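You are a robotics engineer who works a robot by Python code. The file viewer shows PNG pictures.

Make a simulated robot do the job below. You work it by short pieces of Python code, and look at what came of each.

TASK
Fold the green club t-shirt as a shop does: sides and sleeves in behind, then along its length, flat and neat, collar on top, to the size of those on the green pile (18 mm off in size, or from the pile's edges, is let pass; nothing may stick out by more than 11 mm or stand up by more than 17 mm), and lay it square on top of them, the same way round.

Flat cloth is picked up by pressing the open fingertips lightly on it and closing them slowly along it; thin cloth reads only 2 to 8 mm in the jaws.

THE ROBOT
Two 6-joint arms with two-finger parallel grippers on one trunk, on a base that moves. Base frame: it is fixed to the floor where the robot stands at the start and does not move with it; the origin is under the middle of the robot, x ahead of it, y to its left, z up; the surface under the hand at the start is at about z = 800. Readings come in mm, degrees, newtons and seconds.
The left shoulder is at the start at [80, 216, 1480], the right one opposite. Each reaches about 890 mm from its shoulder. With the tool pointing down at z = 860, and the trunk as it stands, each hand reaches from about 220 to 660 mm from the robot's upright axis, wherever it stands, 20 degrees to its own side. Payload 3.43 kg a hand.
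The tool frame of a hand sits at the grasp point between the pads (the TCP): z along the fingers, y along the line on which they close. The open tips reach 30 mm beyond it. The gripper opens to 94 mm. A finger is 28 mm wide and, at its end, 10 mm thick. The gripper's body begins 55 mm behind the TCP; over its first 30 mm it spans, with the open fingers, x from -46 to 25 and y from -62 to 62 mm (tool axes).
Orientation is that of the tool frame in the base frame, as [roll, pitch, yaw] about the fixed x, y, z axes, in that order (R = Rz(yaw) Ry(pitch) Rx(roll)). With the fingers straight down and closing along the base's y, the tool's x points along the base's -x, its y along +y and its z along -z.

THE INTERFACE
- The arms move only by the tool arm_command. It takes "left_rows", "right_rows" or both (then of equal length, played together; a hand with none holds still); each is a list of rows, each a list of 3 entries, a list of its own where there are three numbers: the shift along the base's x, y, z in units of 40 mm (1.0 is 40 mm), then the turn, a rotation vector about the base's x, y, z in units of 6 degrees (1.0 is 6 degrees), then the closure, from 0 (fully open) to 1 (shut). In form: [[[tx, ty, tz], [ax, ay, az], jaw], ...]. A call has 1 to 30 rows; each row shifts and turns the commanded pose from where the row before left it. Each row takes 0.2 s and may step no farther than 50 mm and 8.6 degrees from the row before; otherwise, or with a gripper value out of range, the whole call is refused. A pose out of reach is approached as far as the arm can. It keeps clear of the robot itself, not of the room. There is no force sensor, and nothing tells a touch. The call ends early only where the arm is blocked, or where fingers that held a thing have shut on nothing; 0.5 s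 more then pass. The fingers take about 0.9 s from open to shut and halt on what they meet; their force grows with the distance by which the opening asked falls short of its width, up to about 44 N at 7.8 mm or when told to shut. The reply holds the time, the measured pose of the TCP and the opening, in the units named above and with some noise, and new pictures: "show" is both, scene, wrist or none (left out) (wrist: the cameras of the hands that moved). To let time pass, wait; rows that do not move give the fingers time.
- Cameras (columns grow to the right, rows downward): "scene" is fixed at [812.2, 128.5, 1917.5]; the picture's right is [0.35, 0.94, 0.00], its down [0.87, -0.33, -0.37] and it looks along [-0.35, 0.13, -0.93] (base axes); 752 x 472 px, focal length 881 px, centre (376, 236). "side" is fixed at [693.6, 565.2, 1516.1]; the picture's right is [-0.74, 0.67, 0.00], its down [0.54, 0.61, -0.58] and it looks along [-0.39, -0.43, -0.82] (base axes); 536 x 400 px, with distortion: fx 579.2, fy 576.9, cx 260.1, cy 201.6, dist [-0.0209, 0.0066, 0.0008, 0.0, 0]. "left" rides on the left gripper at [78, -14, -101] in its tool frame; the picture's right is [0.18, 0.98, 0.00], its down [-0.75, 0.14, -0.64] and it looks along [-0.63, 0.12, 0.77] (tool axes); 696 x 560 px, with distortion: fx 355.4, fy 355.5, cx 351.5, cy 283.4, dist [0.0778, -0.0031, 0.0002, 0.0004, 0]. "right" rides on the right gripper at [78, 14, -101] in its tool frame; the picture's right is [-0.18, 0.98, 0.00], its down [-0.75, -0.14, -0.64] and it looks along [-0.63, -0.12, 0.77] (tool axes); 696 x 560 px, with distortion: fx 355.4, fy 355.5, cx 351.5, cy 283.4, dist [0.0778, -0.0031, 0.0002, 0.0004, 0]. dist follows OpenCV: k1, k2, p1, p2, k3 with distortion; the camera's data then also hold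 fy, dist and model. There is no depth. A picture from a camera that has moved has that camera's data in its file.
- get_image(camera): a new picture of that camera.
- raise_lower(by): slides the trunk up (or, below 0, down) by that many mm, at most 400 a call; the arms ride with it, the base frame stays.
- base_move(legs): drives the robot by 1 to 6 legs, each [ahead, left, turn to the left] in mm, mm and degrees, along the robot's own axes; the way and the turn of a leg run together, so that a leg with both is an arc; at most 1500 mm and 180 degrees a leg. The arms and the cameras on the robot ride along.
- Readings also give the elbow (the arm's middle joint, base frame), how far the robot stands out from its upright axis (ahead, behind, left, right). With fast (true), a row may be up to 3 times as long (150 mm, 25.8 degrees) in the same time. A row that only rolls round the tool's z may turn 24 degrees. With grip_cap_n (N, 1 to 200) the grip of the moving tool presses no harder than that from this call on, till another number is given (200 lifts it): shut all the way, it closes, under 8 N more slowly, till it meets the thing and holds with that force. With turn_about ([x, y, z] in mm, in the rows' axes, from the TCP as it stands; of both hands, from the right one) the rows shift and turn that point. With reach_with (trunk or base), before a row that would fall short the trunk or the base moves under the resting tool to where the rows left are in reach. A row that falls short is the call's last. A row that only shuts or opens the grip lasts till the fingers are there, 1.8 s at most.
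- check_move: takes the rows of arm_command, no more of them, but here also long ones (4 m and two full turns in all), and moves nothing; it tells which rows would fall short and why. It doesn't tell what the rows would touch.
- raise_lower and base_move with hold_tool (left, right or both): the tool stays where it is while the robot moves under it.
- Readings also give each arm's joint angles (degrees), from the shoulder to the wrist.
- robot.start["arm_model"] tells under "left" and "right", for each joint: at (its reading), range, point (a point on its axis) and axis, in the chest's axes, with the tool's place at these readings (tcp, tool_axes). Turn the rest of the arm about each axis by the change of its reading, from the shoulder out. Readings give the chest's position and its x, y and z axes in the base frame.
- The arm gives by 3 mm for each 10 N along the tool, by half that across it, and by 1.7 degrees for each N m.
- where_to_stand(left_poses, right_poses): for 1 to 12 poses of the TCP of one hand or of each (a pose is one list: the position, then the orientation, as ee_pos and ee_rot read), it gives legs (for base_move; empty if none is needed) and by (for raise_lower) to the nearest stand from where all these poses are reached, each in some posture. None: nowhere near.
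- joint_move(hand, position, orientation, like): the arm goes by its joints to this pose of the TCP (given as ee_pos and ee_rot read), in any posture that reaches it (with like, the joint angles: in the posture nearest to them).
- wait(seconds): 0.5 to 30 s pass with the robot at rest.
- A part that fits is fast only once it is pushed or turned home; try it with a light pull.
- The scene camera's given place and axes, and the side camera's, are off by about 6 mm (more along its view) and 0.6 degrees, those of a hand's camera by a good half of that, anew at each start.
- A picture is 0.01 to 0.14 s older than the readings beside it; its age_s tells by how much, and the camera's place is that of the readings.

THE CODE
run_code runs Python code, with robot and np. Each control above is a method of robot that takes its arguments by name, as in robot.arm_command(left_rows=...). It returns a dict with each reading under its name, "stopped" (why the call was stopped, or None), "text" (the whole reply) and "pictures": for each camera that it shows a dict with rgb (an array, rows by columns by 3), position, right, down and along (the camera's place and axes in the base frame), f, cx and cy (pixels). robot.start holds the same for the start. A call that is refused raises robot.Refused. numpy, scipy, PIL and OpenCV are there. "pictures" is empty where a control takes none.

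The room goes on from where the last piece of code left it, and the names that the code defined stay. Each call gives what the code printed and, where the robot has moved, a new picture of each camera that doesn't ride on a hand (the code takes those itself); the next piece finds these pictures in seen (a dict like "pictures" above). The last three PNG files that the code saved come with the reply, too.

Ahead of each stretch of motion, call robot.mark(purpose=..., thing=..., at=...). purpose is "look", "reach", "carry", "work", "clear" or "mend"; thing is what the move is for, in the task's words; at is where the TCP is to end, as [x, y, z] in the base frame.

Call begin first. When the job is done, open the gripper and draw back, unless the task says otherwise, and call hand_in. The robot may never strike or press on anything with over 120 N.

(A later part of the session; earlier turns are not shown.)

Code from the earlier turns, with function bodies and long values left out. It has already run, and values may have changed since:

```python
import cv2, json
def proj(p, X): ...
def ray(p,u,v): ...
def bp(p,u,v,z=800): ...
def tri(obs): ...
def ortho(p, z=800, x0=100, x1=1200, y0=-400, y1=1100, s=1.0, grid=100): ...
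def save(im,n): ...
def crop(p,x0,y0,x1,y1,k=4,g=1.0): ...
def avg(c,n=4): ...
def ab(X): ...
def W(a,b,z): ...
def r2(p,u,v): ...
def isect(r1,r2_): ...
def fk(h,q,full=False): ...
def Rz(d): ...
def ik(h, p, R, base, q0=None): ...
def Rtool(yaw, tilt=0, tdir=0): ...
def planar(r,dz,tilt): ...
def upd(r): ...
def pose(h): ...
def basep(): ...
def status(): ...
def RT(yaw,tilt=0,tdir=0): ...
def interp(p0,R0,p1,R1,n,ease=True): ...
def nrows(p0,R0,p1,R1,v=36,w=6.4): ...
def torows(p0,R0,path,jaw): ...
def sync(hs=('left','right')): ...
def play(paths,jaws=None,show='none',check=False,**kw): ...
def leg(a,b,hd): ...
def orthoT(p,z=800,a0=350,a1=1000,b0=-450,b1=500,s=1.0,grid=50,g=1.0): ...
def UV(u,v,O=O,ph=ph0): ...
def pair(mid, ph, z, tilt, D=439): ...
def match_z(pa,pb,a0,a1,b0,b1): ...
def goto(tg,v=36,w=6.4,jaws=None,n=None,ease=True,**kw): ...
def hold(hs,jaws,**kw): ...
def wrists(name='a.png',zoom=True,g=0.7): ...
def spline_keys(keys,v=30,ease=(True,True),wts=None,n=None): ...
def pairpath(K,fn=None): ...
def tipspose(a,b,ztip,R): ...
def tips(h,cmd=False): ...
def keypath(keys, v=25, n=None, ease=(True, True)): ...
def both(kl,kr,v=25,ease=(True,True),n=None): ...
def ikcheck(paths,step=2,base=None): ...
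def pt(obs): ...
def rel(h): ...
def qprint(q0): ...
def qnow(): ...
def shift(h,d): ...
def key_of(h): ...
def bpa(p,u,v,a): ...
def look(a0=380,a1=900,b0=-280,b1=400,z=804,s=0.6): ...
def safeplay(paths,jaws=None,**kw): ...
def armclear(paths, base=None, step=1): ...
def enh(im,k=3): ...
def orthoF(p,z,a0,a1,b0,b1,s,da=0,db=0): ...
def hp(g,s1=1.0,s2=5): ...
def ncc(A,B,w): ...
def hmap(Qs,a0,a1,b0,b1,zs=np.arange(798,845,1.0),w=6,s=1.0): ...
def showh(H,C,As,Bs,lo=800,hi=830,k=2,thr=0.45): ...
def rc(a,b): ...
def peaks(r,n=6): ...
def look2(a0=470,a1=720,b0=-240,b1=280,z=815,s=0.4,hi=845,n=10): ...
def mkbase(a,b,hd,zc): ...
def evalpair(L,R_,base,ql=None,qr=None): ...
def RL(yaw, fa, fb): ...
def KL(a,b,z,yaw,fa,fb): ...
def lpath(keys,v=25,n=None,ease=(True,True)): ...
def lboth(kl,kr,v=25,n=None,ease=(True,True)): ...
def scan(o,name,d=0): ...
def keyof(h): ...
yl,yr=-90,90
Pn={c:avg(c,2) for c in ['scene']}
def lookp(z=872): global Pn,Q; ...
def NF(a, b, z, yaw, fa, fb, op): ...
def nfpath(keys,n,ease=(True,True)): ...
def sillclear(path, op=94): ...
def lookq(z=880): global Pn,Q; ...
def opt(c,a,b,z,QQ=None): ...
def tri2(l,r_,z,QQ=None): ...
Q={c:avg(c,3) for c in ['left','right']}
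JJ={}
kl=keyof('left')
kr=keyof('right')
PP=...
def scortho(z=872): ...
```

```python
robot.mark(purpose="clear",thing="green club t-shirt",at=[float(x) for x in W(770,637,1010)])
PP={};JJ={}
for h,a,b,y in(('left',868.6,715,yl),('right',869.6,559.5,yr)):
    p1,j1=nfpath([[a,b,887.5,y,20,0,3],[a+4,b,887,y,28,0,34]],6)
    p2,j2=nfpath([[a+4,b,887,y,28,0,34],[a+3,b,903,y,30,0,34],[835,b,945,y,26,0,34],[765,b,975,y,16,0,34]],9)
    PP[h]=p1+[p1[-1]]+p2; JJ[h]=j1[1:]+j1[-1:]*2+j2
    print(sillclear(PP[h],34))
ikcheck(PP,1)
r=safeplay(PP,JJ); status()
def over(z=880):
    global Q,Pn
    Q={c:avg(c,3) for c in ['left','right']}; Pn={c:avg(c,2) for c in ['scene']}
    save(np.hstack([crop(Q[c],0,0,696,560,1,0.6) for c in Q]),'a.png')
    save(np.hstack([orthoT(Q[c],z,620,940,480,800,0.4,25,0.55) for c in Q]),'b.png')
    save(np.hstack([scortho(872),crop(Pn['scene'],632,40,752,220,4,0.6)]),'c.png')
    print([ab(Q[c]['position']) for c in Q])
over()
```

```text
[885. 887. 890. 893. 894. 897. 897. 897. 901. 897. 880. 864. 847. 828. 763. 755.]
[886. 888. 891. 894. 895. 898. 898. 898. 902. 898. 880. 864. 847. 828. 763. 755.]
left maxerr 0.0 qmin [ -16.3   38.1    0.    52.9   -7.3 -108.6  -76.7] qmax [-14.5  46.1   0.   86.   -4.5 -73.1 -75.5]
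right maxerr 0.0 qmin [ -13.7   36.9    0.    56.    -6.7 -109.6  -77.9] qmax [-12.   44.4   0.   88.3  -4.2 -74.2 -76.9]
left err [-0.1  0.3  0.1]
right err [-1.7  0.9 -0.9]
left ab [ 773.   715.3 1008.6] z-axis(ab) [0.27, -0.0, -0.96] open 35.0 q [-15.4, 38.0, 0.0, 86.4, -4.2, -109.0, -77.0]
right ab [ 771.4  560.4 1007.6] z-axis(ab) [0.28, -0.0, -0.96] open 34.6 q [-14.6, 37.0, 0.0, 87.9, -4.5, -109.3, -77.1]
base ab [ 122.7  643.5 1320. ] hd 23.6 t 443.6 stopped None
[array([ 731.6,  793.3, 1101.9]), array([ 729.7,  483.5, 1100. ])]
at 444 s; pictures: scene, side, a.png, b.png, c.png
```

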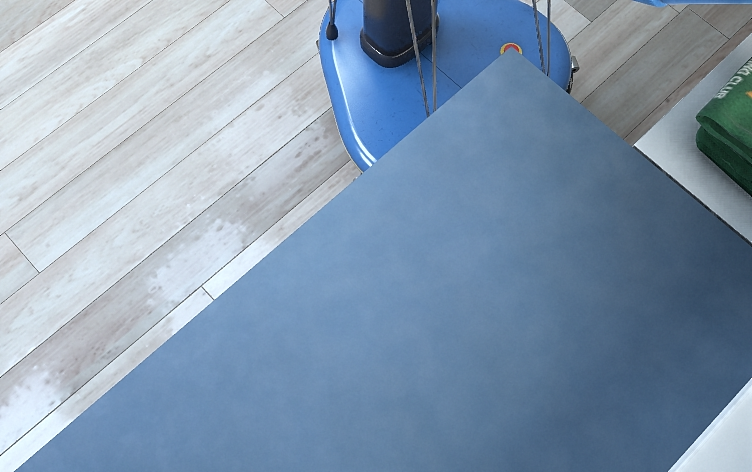

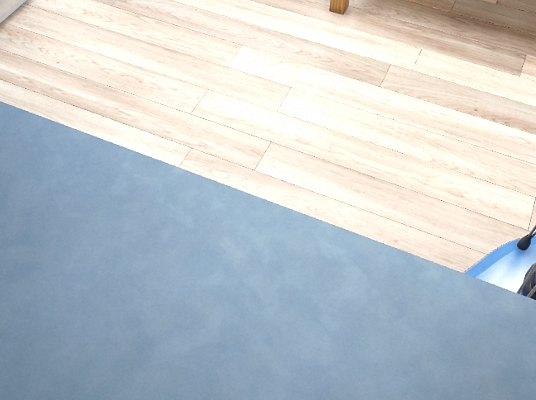

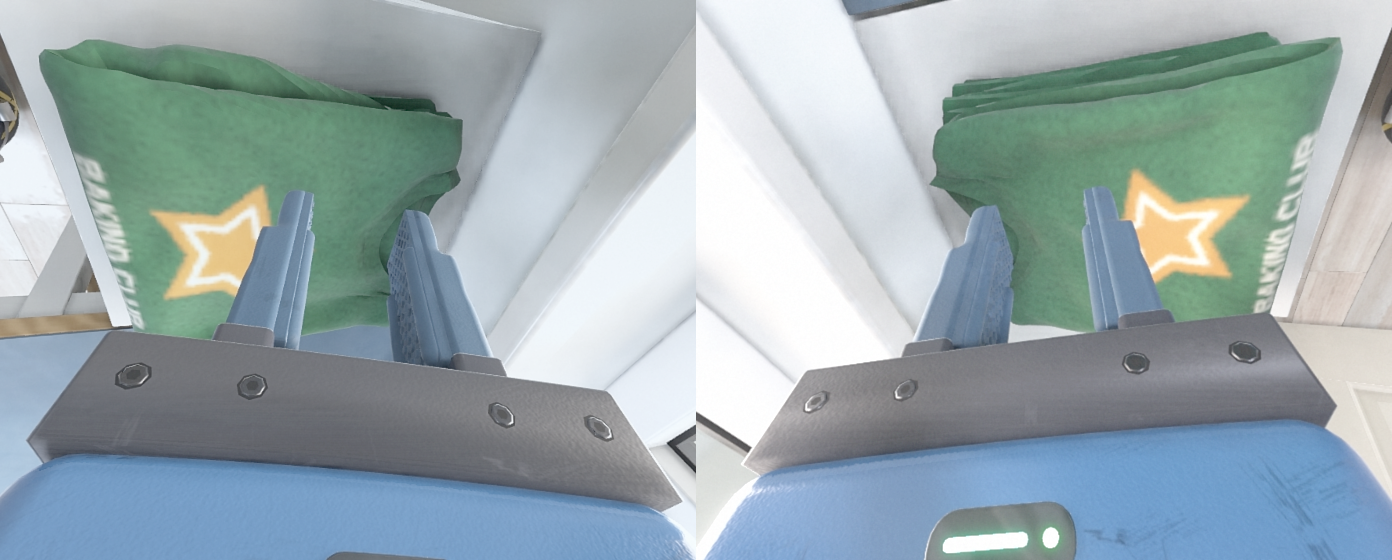

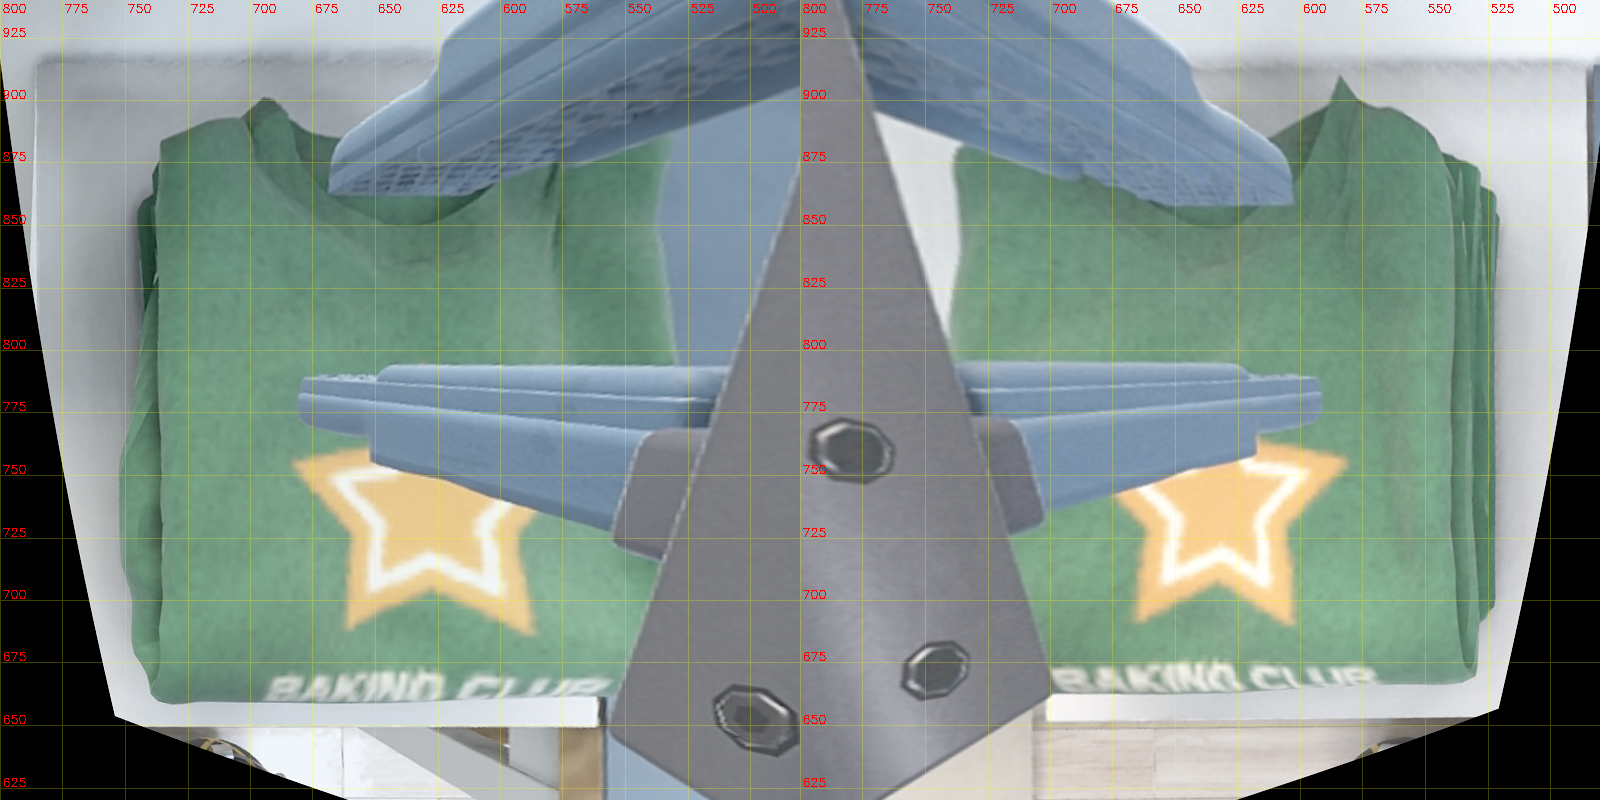

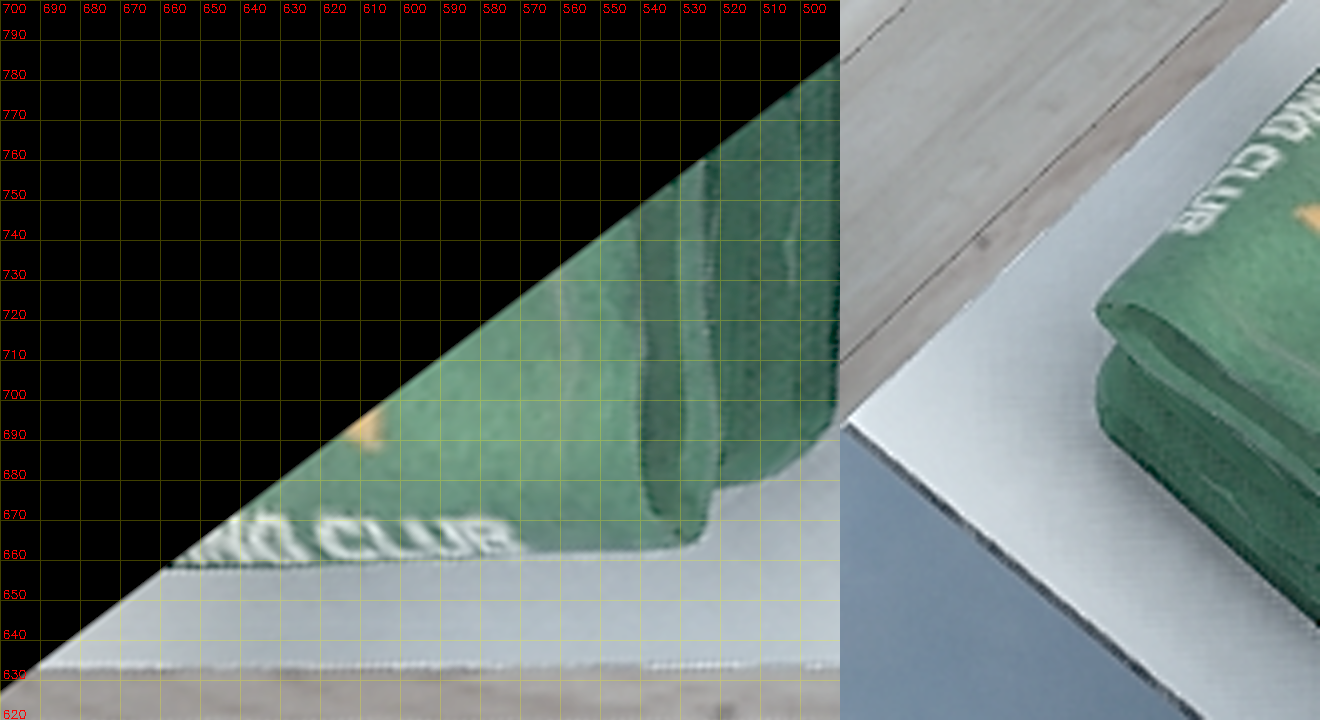

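```python
from scipy import ndimage as ndi
def gmask(im):
    f=im.astype('f4'); g=(f[...,1]>f[...,2]*1.08)&(f[...,1]>f[...,0]*1.1); o=(f[...,0]>f[...,2]*1.25)
    return g|o
def wstereo(pa,pb,a0=640,a1=925,b0=515,b1=765,zs=np.arange(850,910,1.0),s=1.0,win=7):
    C=[]
    for z in zs:
        ims=[orthoT(p,z,a0,a1,b0,b1,s,0,1.0) for p in(pa,pb)]
        m=[ndi.binary_erosion(ndi.binary_closing(gmask(i),iterations=3),iterations=1) for i in ims]; M=(m[0]&m[1]).astype('f4')
        F=[]
        for i,mm in zip(ims,m):
            g=np.log(i.astype('f4').mean(2)+5); mm=mm.astype('f4')
            lo=cv2.GaussianBlur(g*mm,(0,0),4)/(cv2.GaussianBlur(mm,(0,0),4)+1e-4)
            F.append(np.tanh((cv2.GaussianBlur(g,(0,0),0.8)-lo)/0.04)*M)
        G=lambda x:cv2.GaussianBlur(x,(0,0),win)
        c=G(F[0]*F[1])/np.sqrt(G(F[0]**2)*G(F[1]**2)+1e-6); C.append(c*(G(M)>0.45))
    C=np.array(C); return zs[C.argmax(0)],C.max(0)
def showH(H,Cf,a1=925,b1=765,lo=862,hi=902,k=3,th=0.35):
    v=np.clip((H-lo)/(hi-lo),0,1); im=cv2.applyColorMap((v*255).astype('u1'),cv2.COLORMAP_JET)[...,::-1].copy(); im[Cf<th]=60
    im=cv2.resize(im,None,fx=k,fy=k,interpolation=cv2.INTER_NEAREST)
    for r in range(10,H.shape[0],15):
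        for c in range(10,H.shape[1],15):
            if Cf[r,c]>=th: cv2.putText(im,str(int(H[r,c]-800)),(c*k-10,r*k+4),0,0.42,(0,0,0),1)
    for r in range(10,H.shape[0],30): cv2.putText(im,str(a1-r),(0,r*k+4),0,0.4,(255,255,255),1)
    for c in range(10,H.shape[1],30): cv2.putText(im,str(b1-c),(c*k-10,10),0,0.4,(255,255,255),1)
    return im
H,Cf=wstereo(Q['left'],Q['right'])
save(showH(H,Cf),'a.png')
save(np.vstack([crop(Q['left'],20,20,480,200,3,0.55),crop(Q['right'],210,20,670,200,3,0.55)]),'b.png')
```

```text
at 444 s; pictures: a.png, b.png
```

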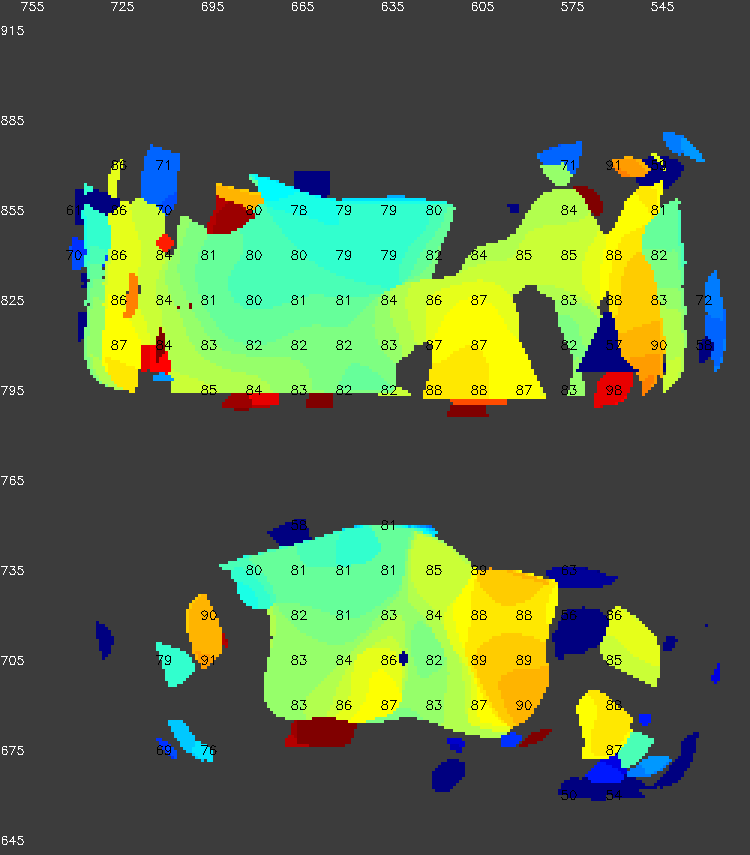

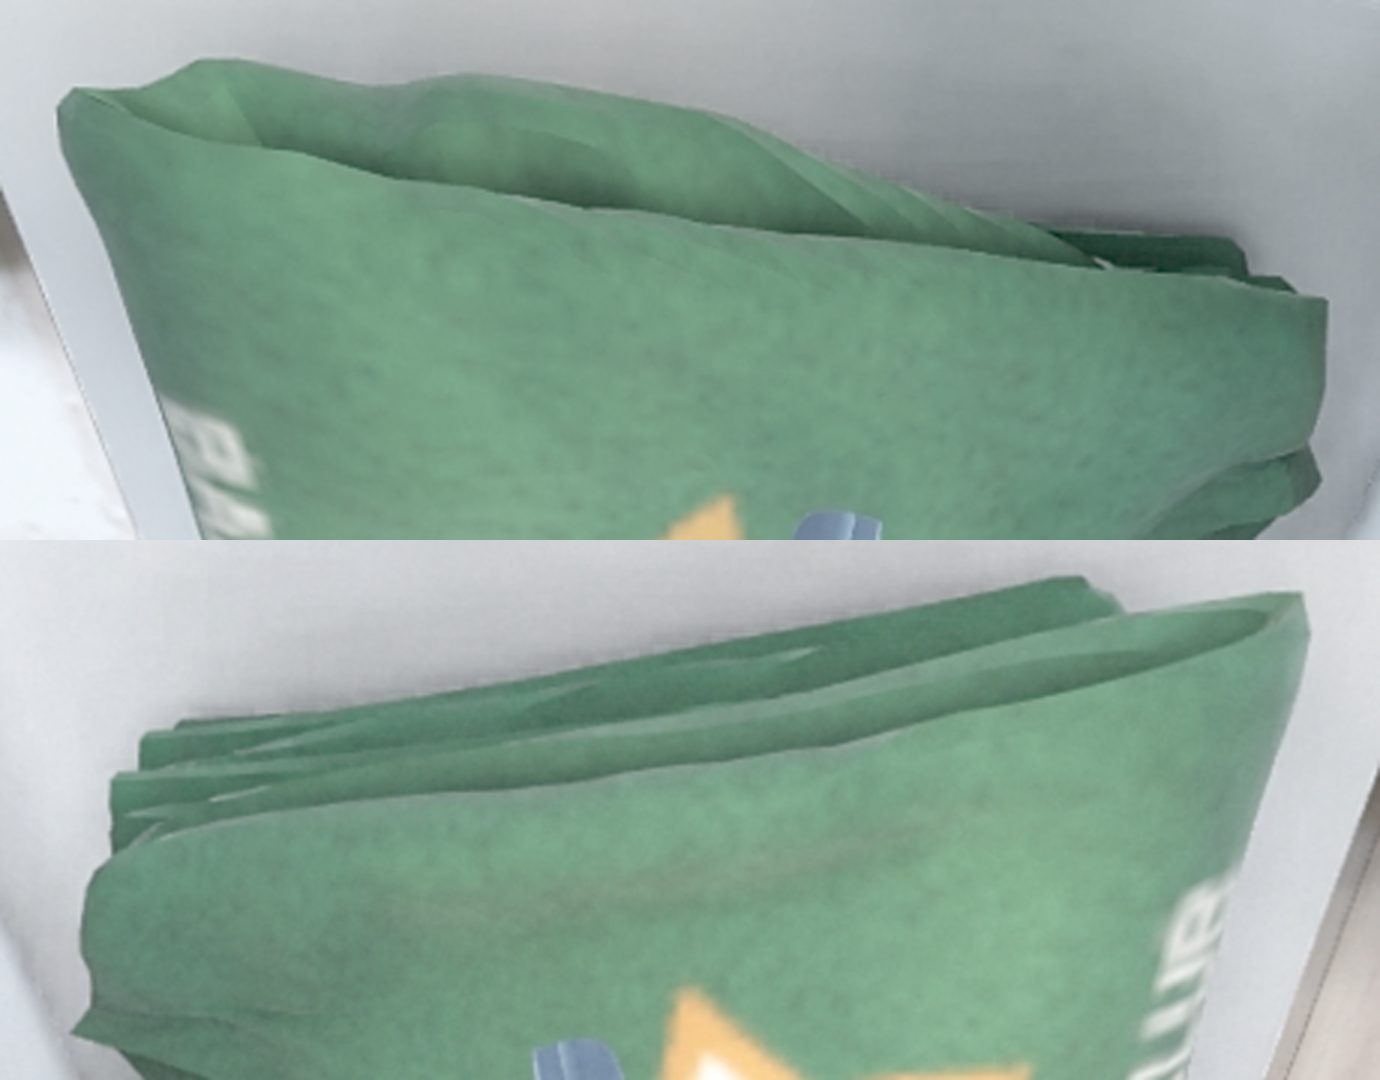

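```python
print('floor edge',np.round(ab(bp(Q['right'],1300-696,322,0))),np.round(ab(bp(Q['right'],690,326,0))))
Qf={c:avg(c,3) for c in ['left','right']}
ims=[]
for h in Qf:
    p,R=pose(h); im=crop(Qf[h],230,160,470,380,3,0.6).copy(); op=35
    for s in(-1,1):
        for z in (30,15,0,-20):
            for x in (14,10,-10,-14):
                uv,_=proj(Qf[h],(p+R@np.array([x,s*op/2,z]))[None]); u,v=uv[0]
                cv2.circle(im,(int((u-230+0.5)*3),int((v-160+0.5)*3)),2,(255,0,0) if abs(x)==14 else (255,255,0),-1)
    ims.append(im)
save(np.hstack(ims),'a.png')
save(np.hstack([orthoT(Qf['left'],866,640,900,700,780,0.3,10,0.55),orthoT(Qf['right'],866,640,900,500,580,0.3,10,0.55)]),'b.png')
```

```text
floor edge [ 297. 1596.    0.] [  72. 1584.    0.]
at 444 s; pictures: a.png, b.png
```

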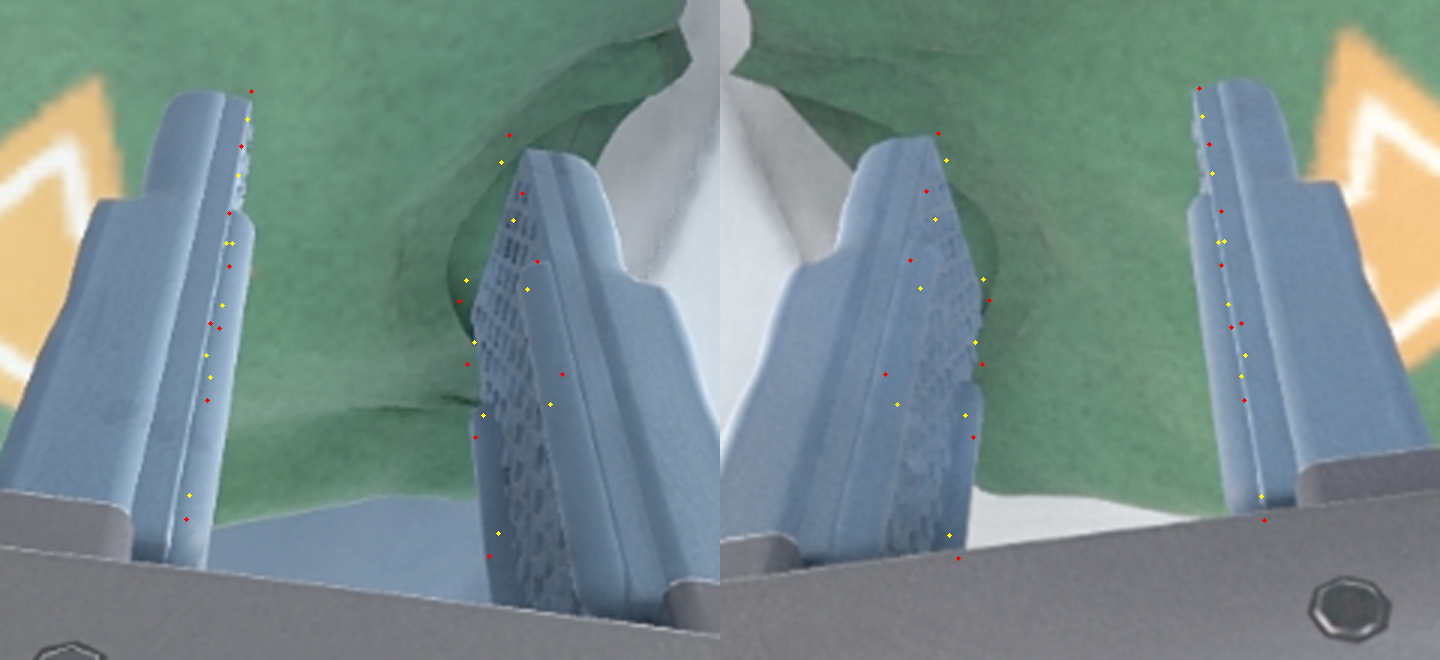

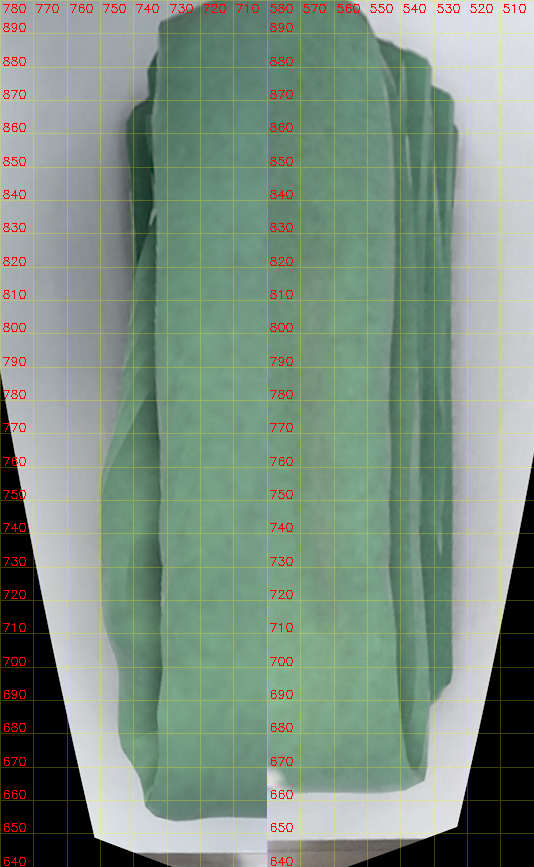

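```python
robot.mark(purpose="work",thing="green club t-shirt: pat its sides square",at=[float(x) for x in W(731,743,888)])
kl=keyof('left'); kr=keyof('right')
A=lboth([kl,[750,752,935,yl,8,-4],[733,776,885,yl,1,-8],[731,778,849,yl,0,-10]],
        [kr,[750,528,935,yr,8,0],[733,511,890,yr,1,0],[731,509,861,yr,0,0]],n=9)
B=lboth([[731,778,849,yl,0,-10],[731,763,849,yl,0,-10],[731,752,851,yl,0,-11],[731,743,858,yl,0,-12]],
        [[731,509,861,yr,0,0],[731,516,861,yr,0,0],[731,518,861,yr,0,0],[731,519,861,yr,0,0]],n=8)
PP={h:A[h]+B[h]+B[h][-1:] for h in A}
ikcheck(PP,1)
r=safeplay(PP,{h:[1-42/94]*len(PP[h]) for h in PP}); status()
Q=wrists('a.png',zoom=False,g=0.6)
```

```text
n 9 dist [165. 182. 204. 224. 244. 260. 267. 269. 269.]
n 8 dist [266. 260. 251. 243. 236. 230. 226. 224.]
left maxerr 0.0 qmin [ -15.7   30.8    0.    74.9   -3.7 -111.8  -82.8] qmax [  -5.1   37.5    0.    87.1   12.3 -104.5  -76.6]
right maxerr 0.0 qmin [ -13.3   31.2    0.    77.    -3.8 -113.3  -81.3] qmax [  -8.    36.4    0.    88.7   -0.  -108.5  -77.9]
left err [-0.4  0.1 -0. ]
right err [-1.3  0.4 -1. ]
left ab [730.6 749.4 887.3] z-axis(ab) [-0.0, -0.2, -0.98] open 42.0 q [-7.3, 31.3, 0.0, 75.9, 12.0, -105.5, -79.6]
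right ab [729.7 519.4 890. ] z-axis(ab) [-0.0, 0.0, -1.0] open 42.6 q [-9.9, 31.6, 0.0, 76.6, 0.1, -108.2, -79.8]
base ab [ 122.7  643.5 1320. ] hd 23.6 t 447.4 stopped None
at 450 s; pictures: scene, side, a.png
```

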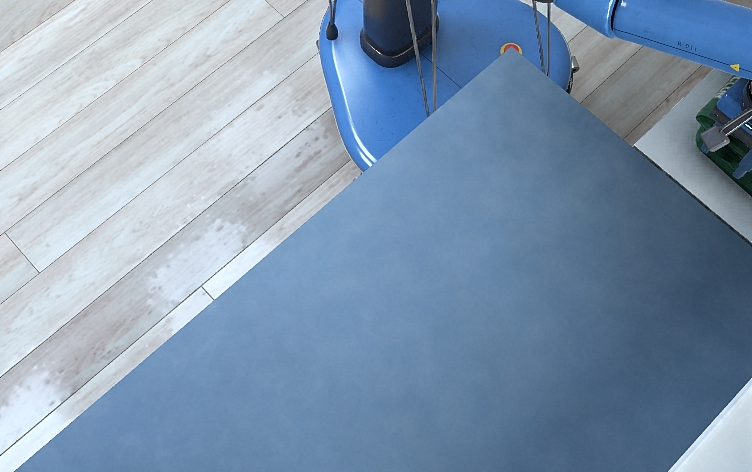

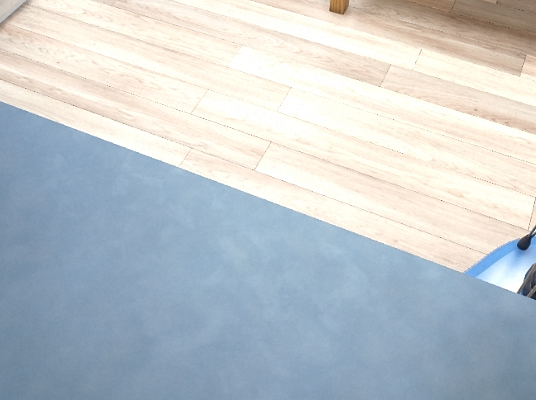

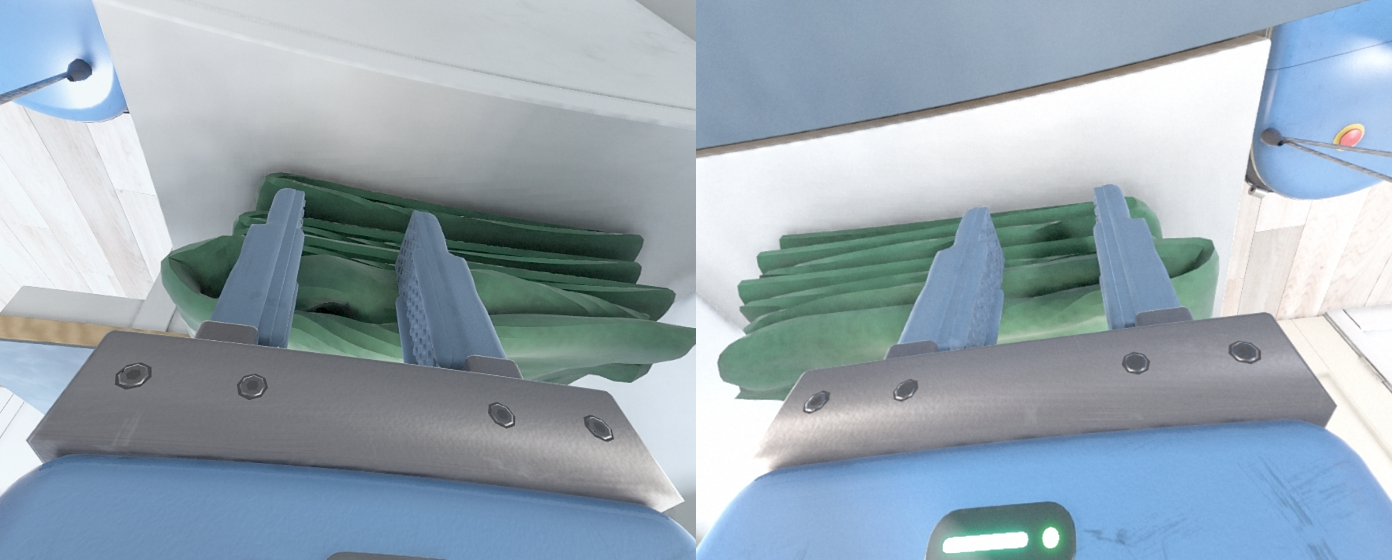

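```python
robot.mark(purpose="reach",thing="fold edge of the green club t-shirt",at=[float(x) for x in W(635,637,895)])
PP=lboth([[731,743,858,yl,0,-12],[730,762,864,yl,2,-10],[715,760,905,yl,12,-6],[685,725,940,yl,24,-2],[655,700,935,yl,30,0]],
        [[731,519,861,yr,0,0],[730,509,868,yr,2,0],[715,513,905,yr,12,0],[685,548,940,yr,24,0],[655,572,935,yr,30,0]],n=11)
ikcheck(PP,1); print(armclear(PP,step=2))
r=safeplay(PP,{h:[1-42/94]*4+[1-14/94]*7 for h in PP}); status()
over(875)
```

```text
n 11 dist [239. 253. 252. 249. 242. 224. 199. 175. 152. 136. 128.]
left maxerr 0.0 qmin [ -26.    10.4    0.    76.9  -12.6 -107.7  -80.6] qmax [  -7.    30.9    0.   118.    11.5 -100.6  -70. ]
right maxerr 0.0 qmin [ -22.7    8.8    0.    78.4  -11.6 -109.4  -81.3] qmax [  -8.2   30.9    0.   120.2   -0.1 -100.8  -71.7]
[256 264 250 203 154 128]
left err [-1.   0.8 -0.3]
right err [-1.5  0.6 -0.2]
left ab [639.  700.8 960.7] z-axis(ab) [0.5, 0.0, -0.87] open 13.9 q [-24.9, 9.9, 0.0, 118.7, -12.2, -100.7, -70.5]
right ab [638.5 572.6 960.8] z-axis(ab) [0.5, -0.0, -0.86] open 13.5 q [-23.9, 9.1, 0.0, 119.7, -12.3, -100.7, -71.0]
base ab [ 122.7  643.5 1320. ] hd 23.6 t 453.8 stopped None
[array([ 575.8,  778.6, 1041.1]), array([ 575.2,  495.9, 1040.3])]
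at 454 s; pictures: scene, side, a.png, b.png, c.png
```

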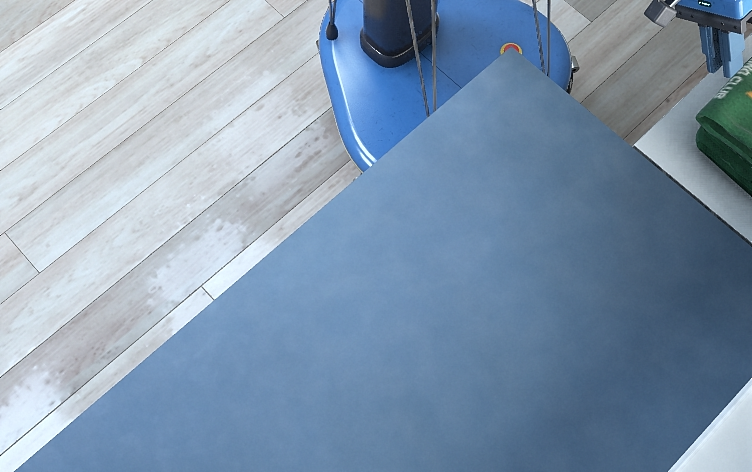

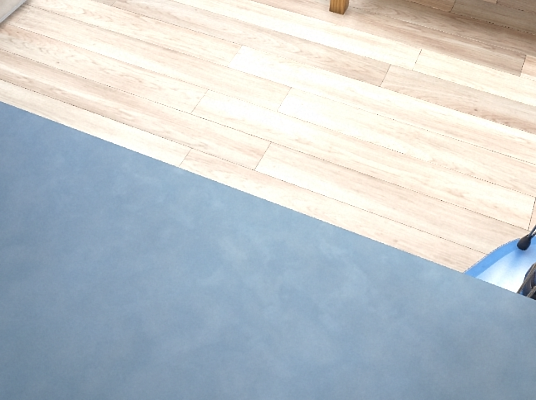

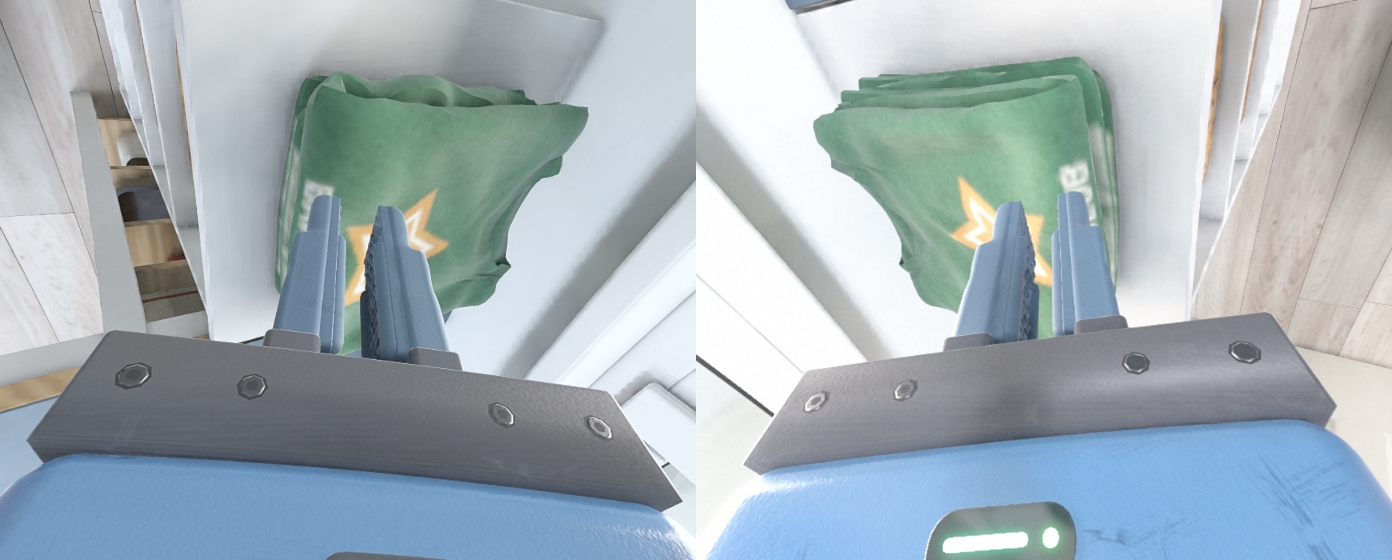

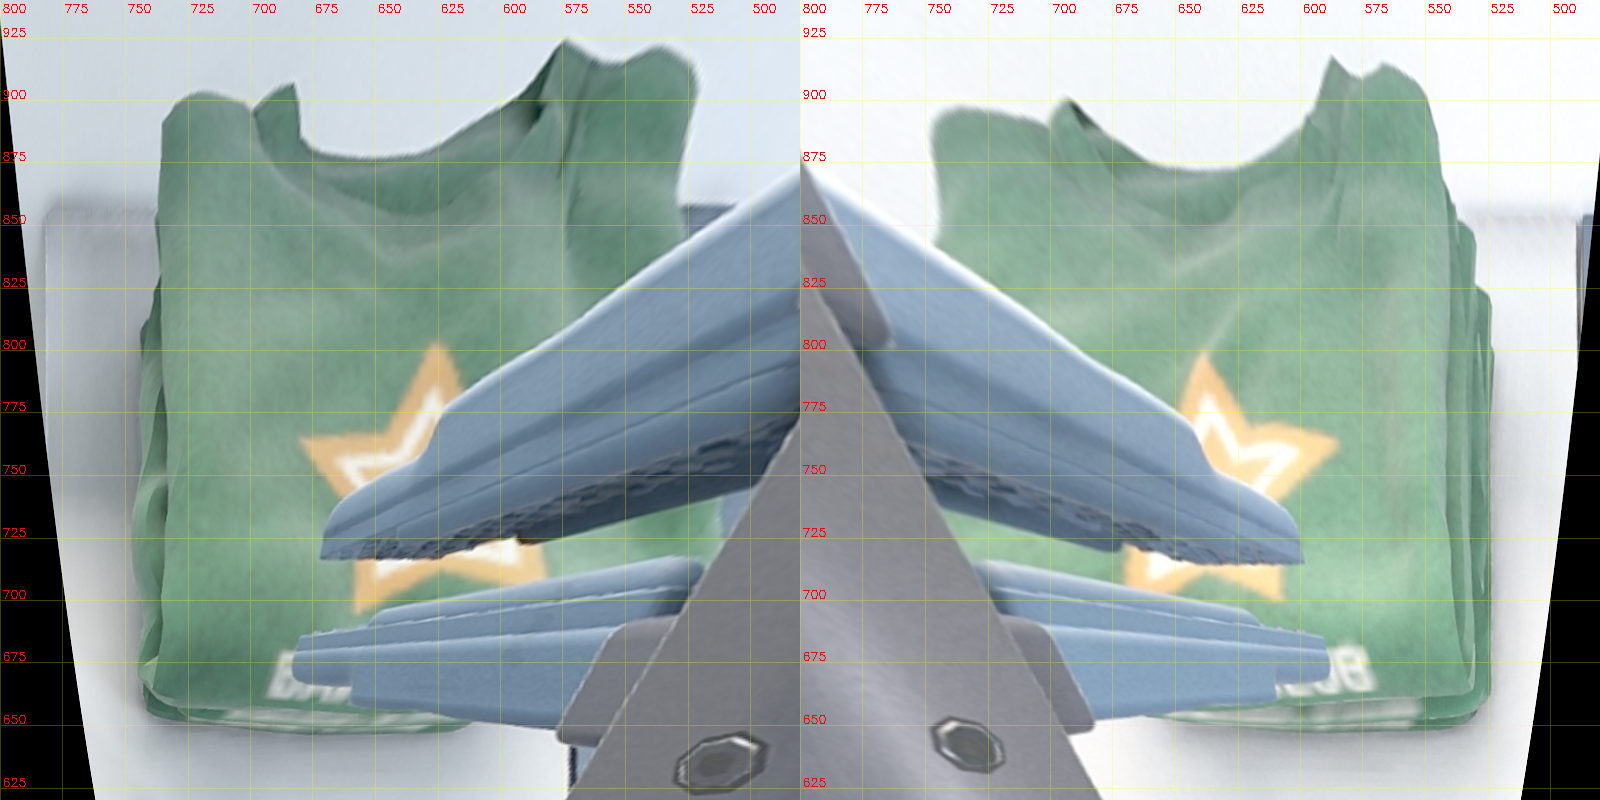

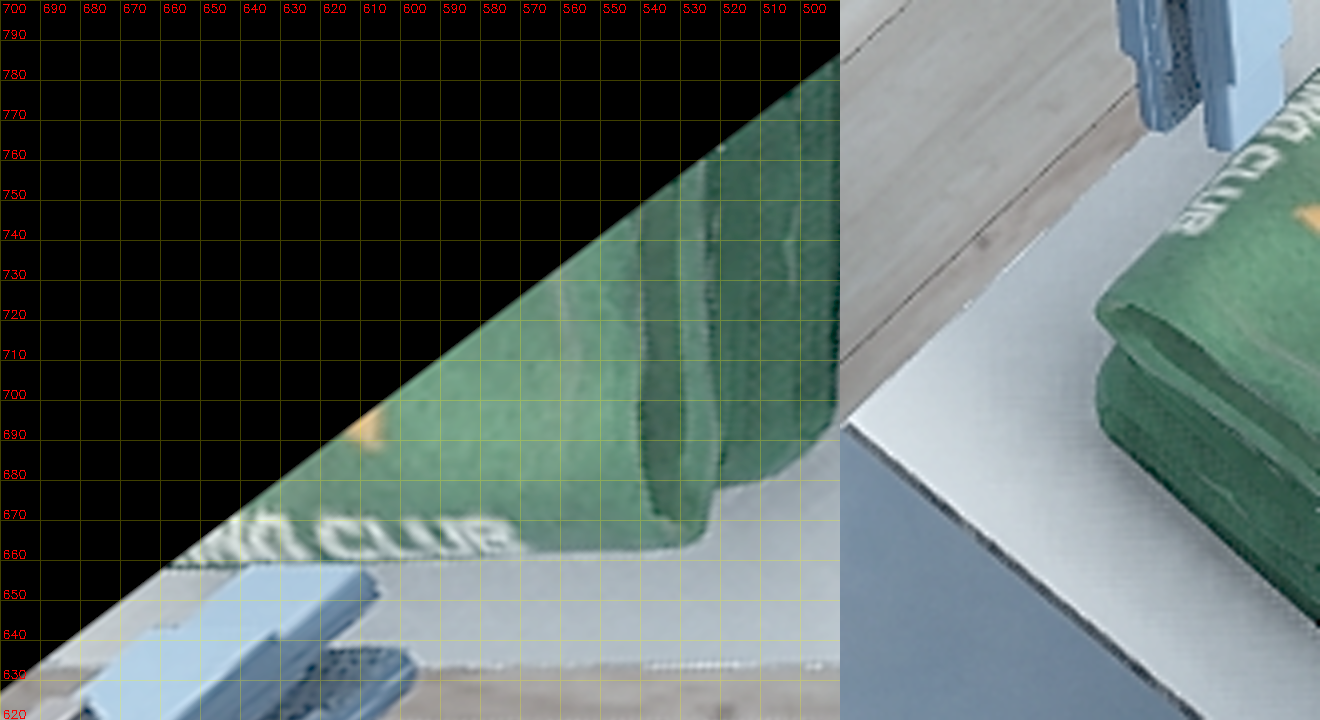

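```python
robot.mark(purpose="work",thing="green club t-shirt: pat its fold edge flush with the pile",at=[float(x) for x in W(655,637,888)])
A=lboth([[655,700,935,yl,30,0],[638,697,898,yl,22,0],[636,696,858,yl,15,0]],[[655,572,935,yr,30,0],[640,575,898,yr,22,0],[639,576,858,yr,15,0]],n=6)
B=lboth([[636,696,858,yl,15,0],[663,695,858,yl,14,0]],[[639,576,858,yr,15,0],[662,575,858,yr,14,0]],n=8)
PP={h:A[h]+B[h]+B[h][-1:] for h in A}
ikcheck(PP,1); print(armclear(PP,step=2))
r=safeplay(PP); status()
over(875)
```

```text
n 6 dist [127. 124. 122. 121. 120. 120.]
n 8 dist [120. 120. 120. 120. 120. 120. 120. 120.]
left maxerr 0.0 qmin [ -26.    10.1    0.    99.5  -12.1 -103.6  -69.8] qmax [ -22.7   16.1    0.   117.5   -5.3 -101.3  -68.5]
right maxerr 0.0 qmin [ -22.7    8.6    0.   102.1  -11.2 -103.8  -71.6] qmax [ -19.4   14.2    0.   119.6   -4.9 -101.5  -70.5]
[127 122 120 120 120 120 120 120]
left err [-0.7  0.5 -0. ]
right err [-1.3  0.9 -0.2]
left ab [655.  695.5 887.1] z-axis(ab) [0.24, 0.0, -0.97] open 13.9 q [-21.9, 15.7, 0.0, 100.1, -5.5, -102.7, -70.1]
right ab [653.4 575.9 886.9] z-axis(ab) [0.24, 0.0, -0.97] open 13.5 q [-20.4, 14.7, 0.0, 101.6, -4.9, -103.0, -70.7]
base ab [ 122.7  643.5 1320. ] hd 23.6 t 456.9 stopped None
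[array([616.1, 772.8, 982.1]), array([614.9, 498.8, 980.6])]
at 457 s; pictures: scene, side, a.png, b.png, c.png
```

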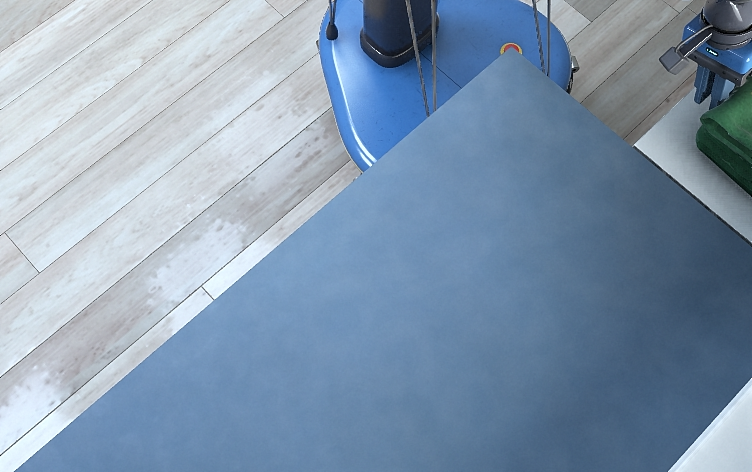

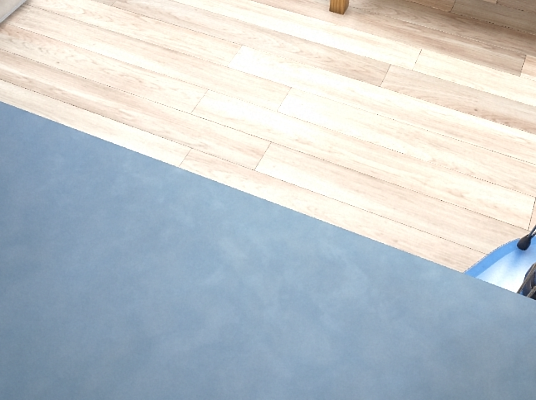

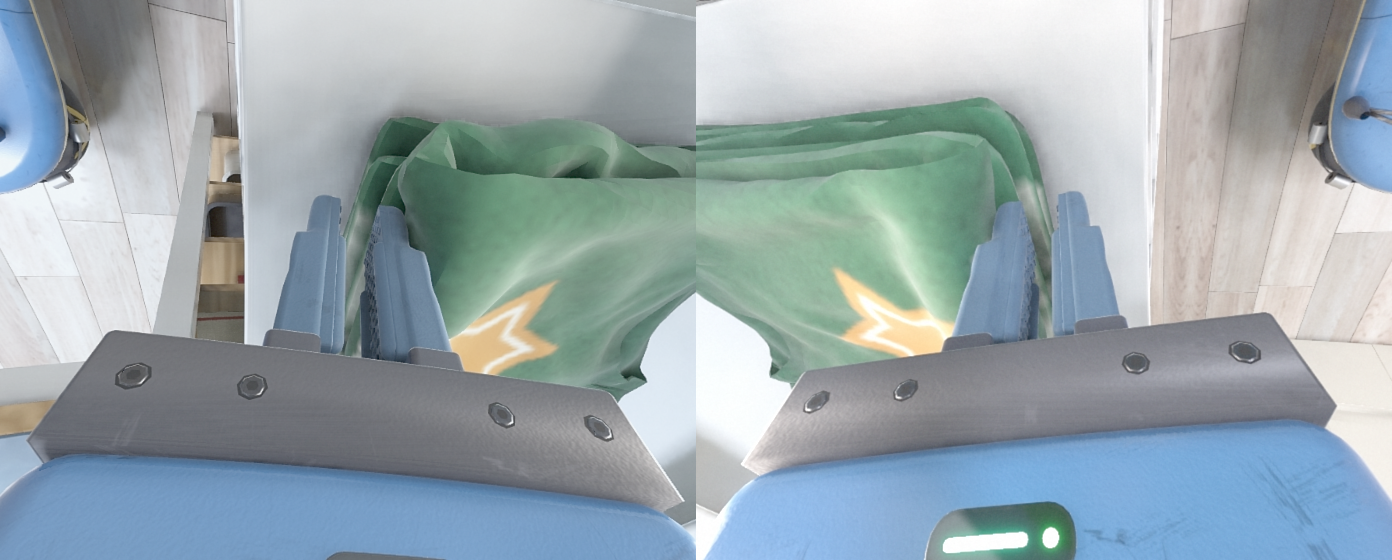

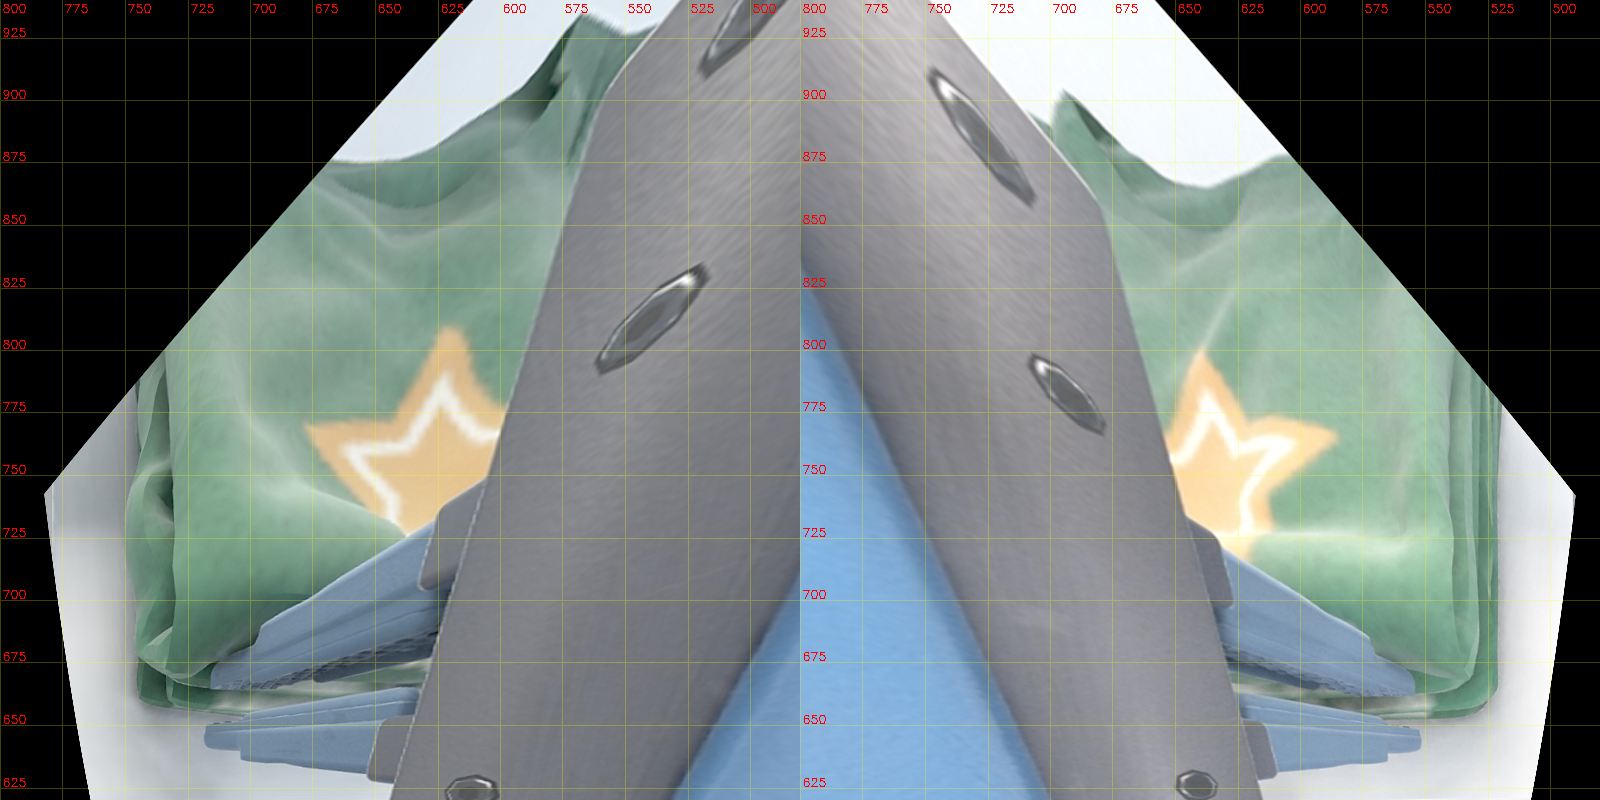

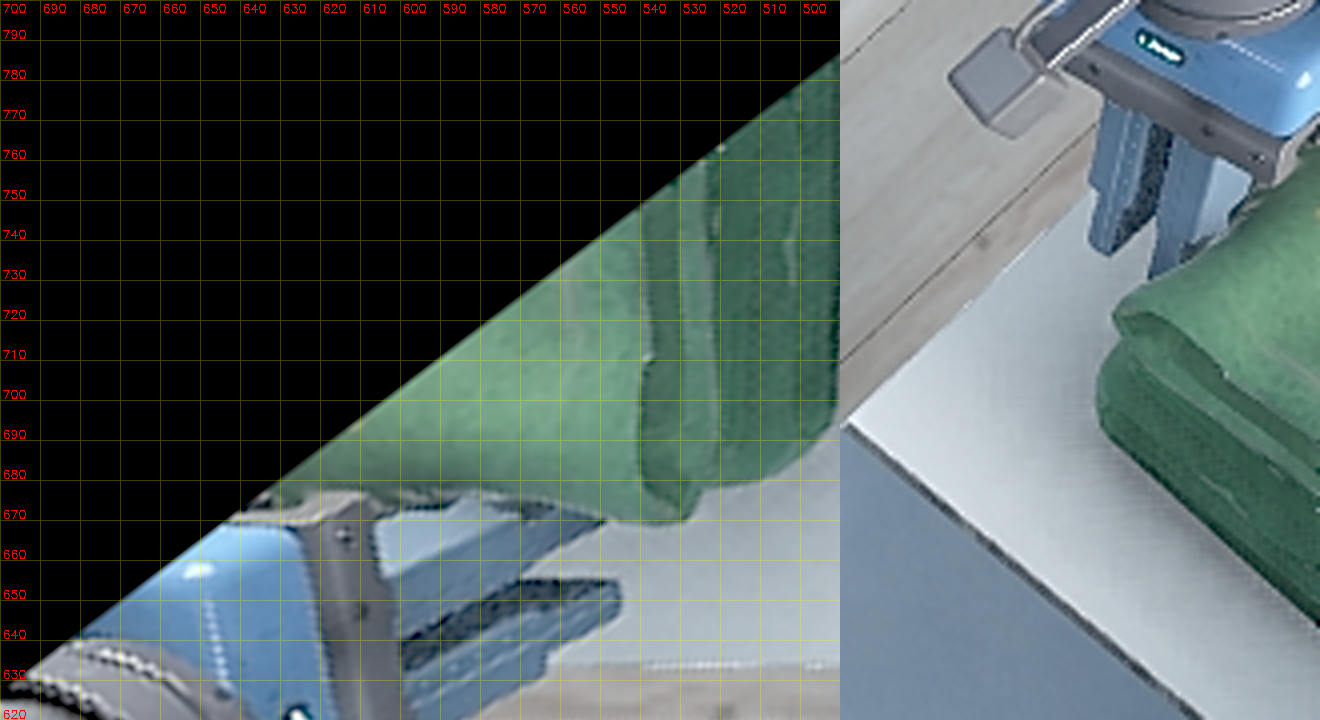

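```python
robot.mark(purpose="clear",thing="green club t-shirt",at=[float(x) for x in W(620,637,965)])
PP=lboth([[663,695,858,yl,14,0],[642,696,864,yl,17,0],[625,701,900,yl,26,0],[622,708,935,yl,34,0]],[[662,575,858,yr,14,0],[642,575,864,yr,17,0],[625,570,900,yr,26,0],[622,564,935,yr,34,0]],n=9)
ikcheck(PP,1)
r=safeplay(PP); status()
over(880)
H,Cf=wstereo(Q['left'],Q['right'],zs=np.arange(855,915,1.0))
save(showH(H,Cf),'d.png')
```

```text
n 9 dist [120. 121. 122. 125. 129. 134. 138. 142. 144.]
left maxerr 0.0 qmin [ -28.2    3.1    0.   101.3  -15.1 -102.5  -69.4] qmax [-23.2  14.9   0.  125.5  -5.7 -97.5 -68.1]
right maxerr 0.0 qmin [ -24.7    1.4    0.   103.8  -14.  -103.1  -71.3] qmax [-19.8  13.1   0.  127.6  -5.2 -97.4 -70.1]
left err [-0.2  1.1 -0.5]
right err [-0.6  0.6 -0.4]
left ab [605.  709.1 959.4] z-axis(ab) [0.56, 0.0, -0.83] open 13.9 q [-27.1, 2.7, 0.0, 126.1, -14.8, -97.4, -69.2]
right ab [604.6 564.6 959.5] z-axis(ab) [0.56, 0.0, -0.83] open 13.5 q [-25.9, 1.8, 0.0, 127.0, -14.6, -97.2, -69.5]
base ab [ 122.7  643.5 1320. ] hd 23.6 t 459.4 stopped None
[array([ 536.3,  786.5, 1035.2]), array([ 535.8,  487.6, 1034. ])]
at 459 s; pictures: scene, side, b.png, c.png, d.png
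```

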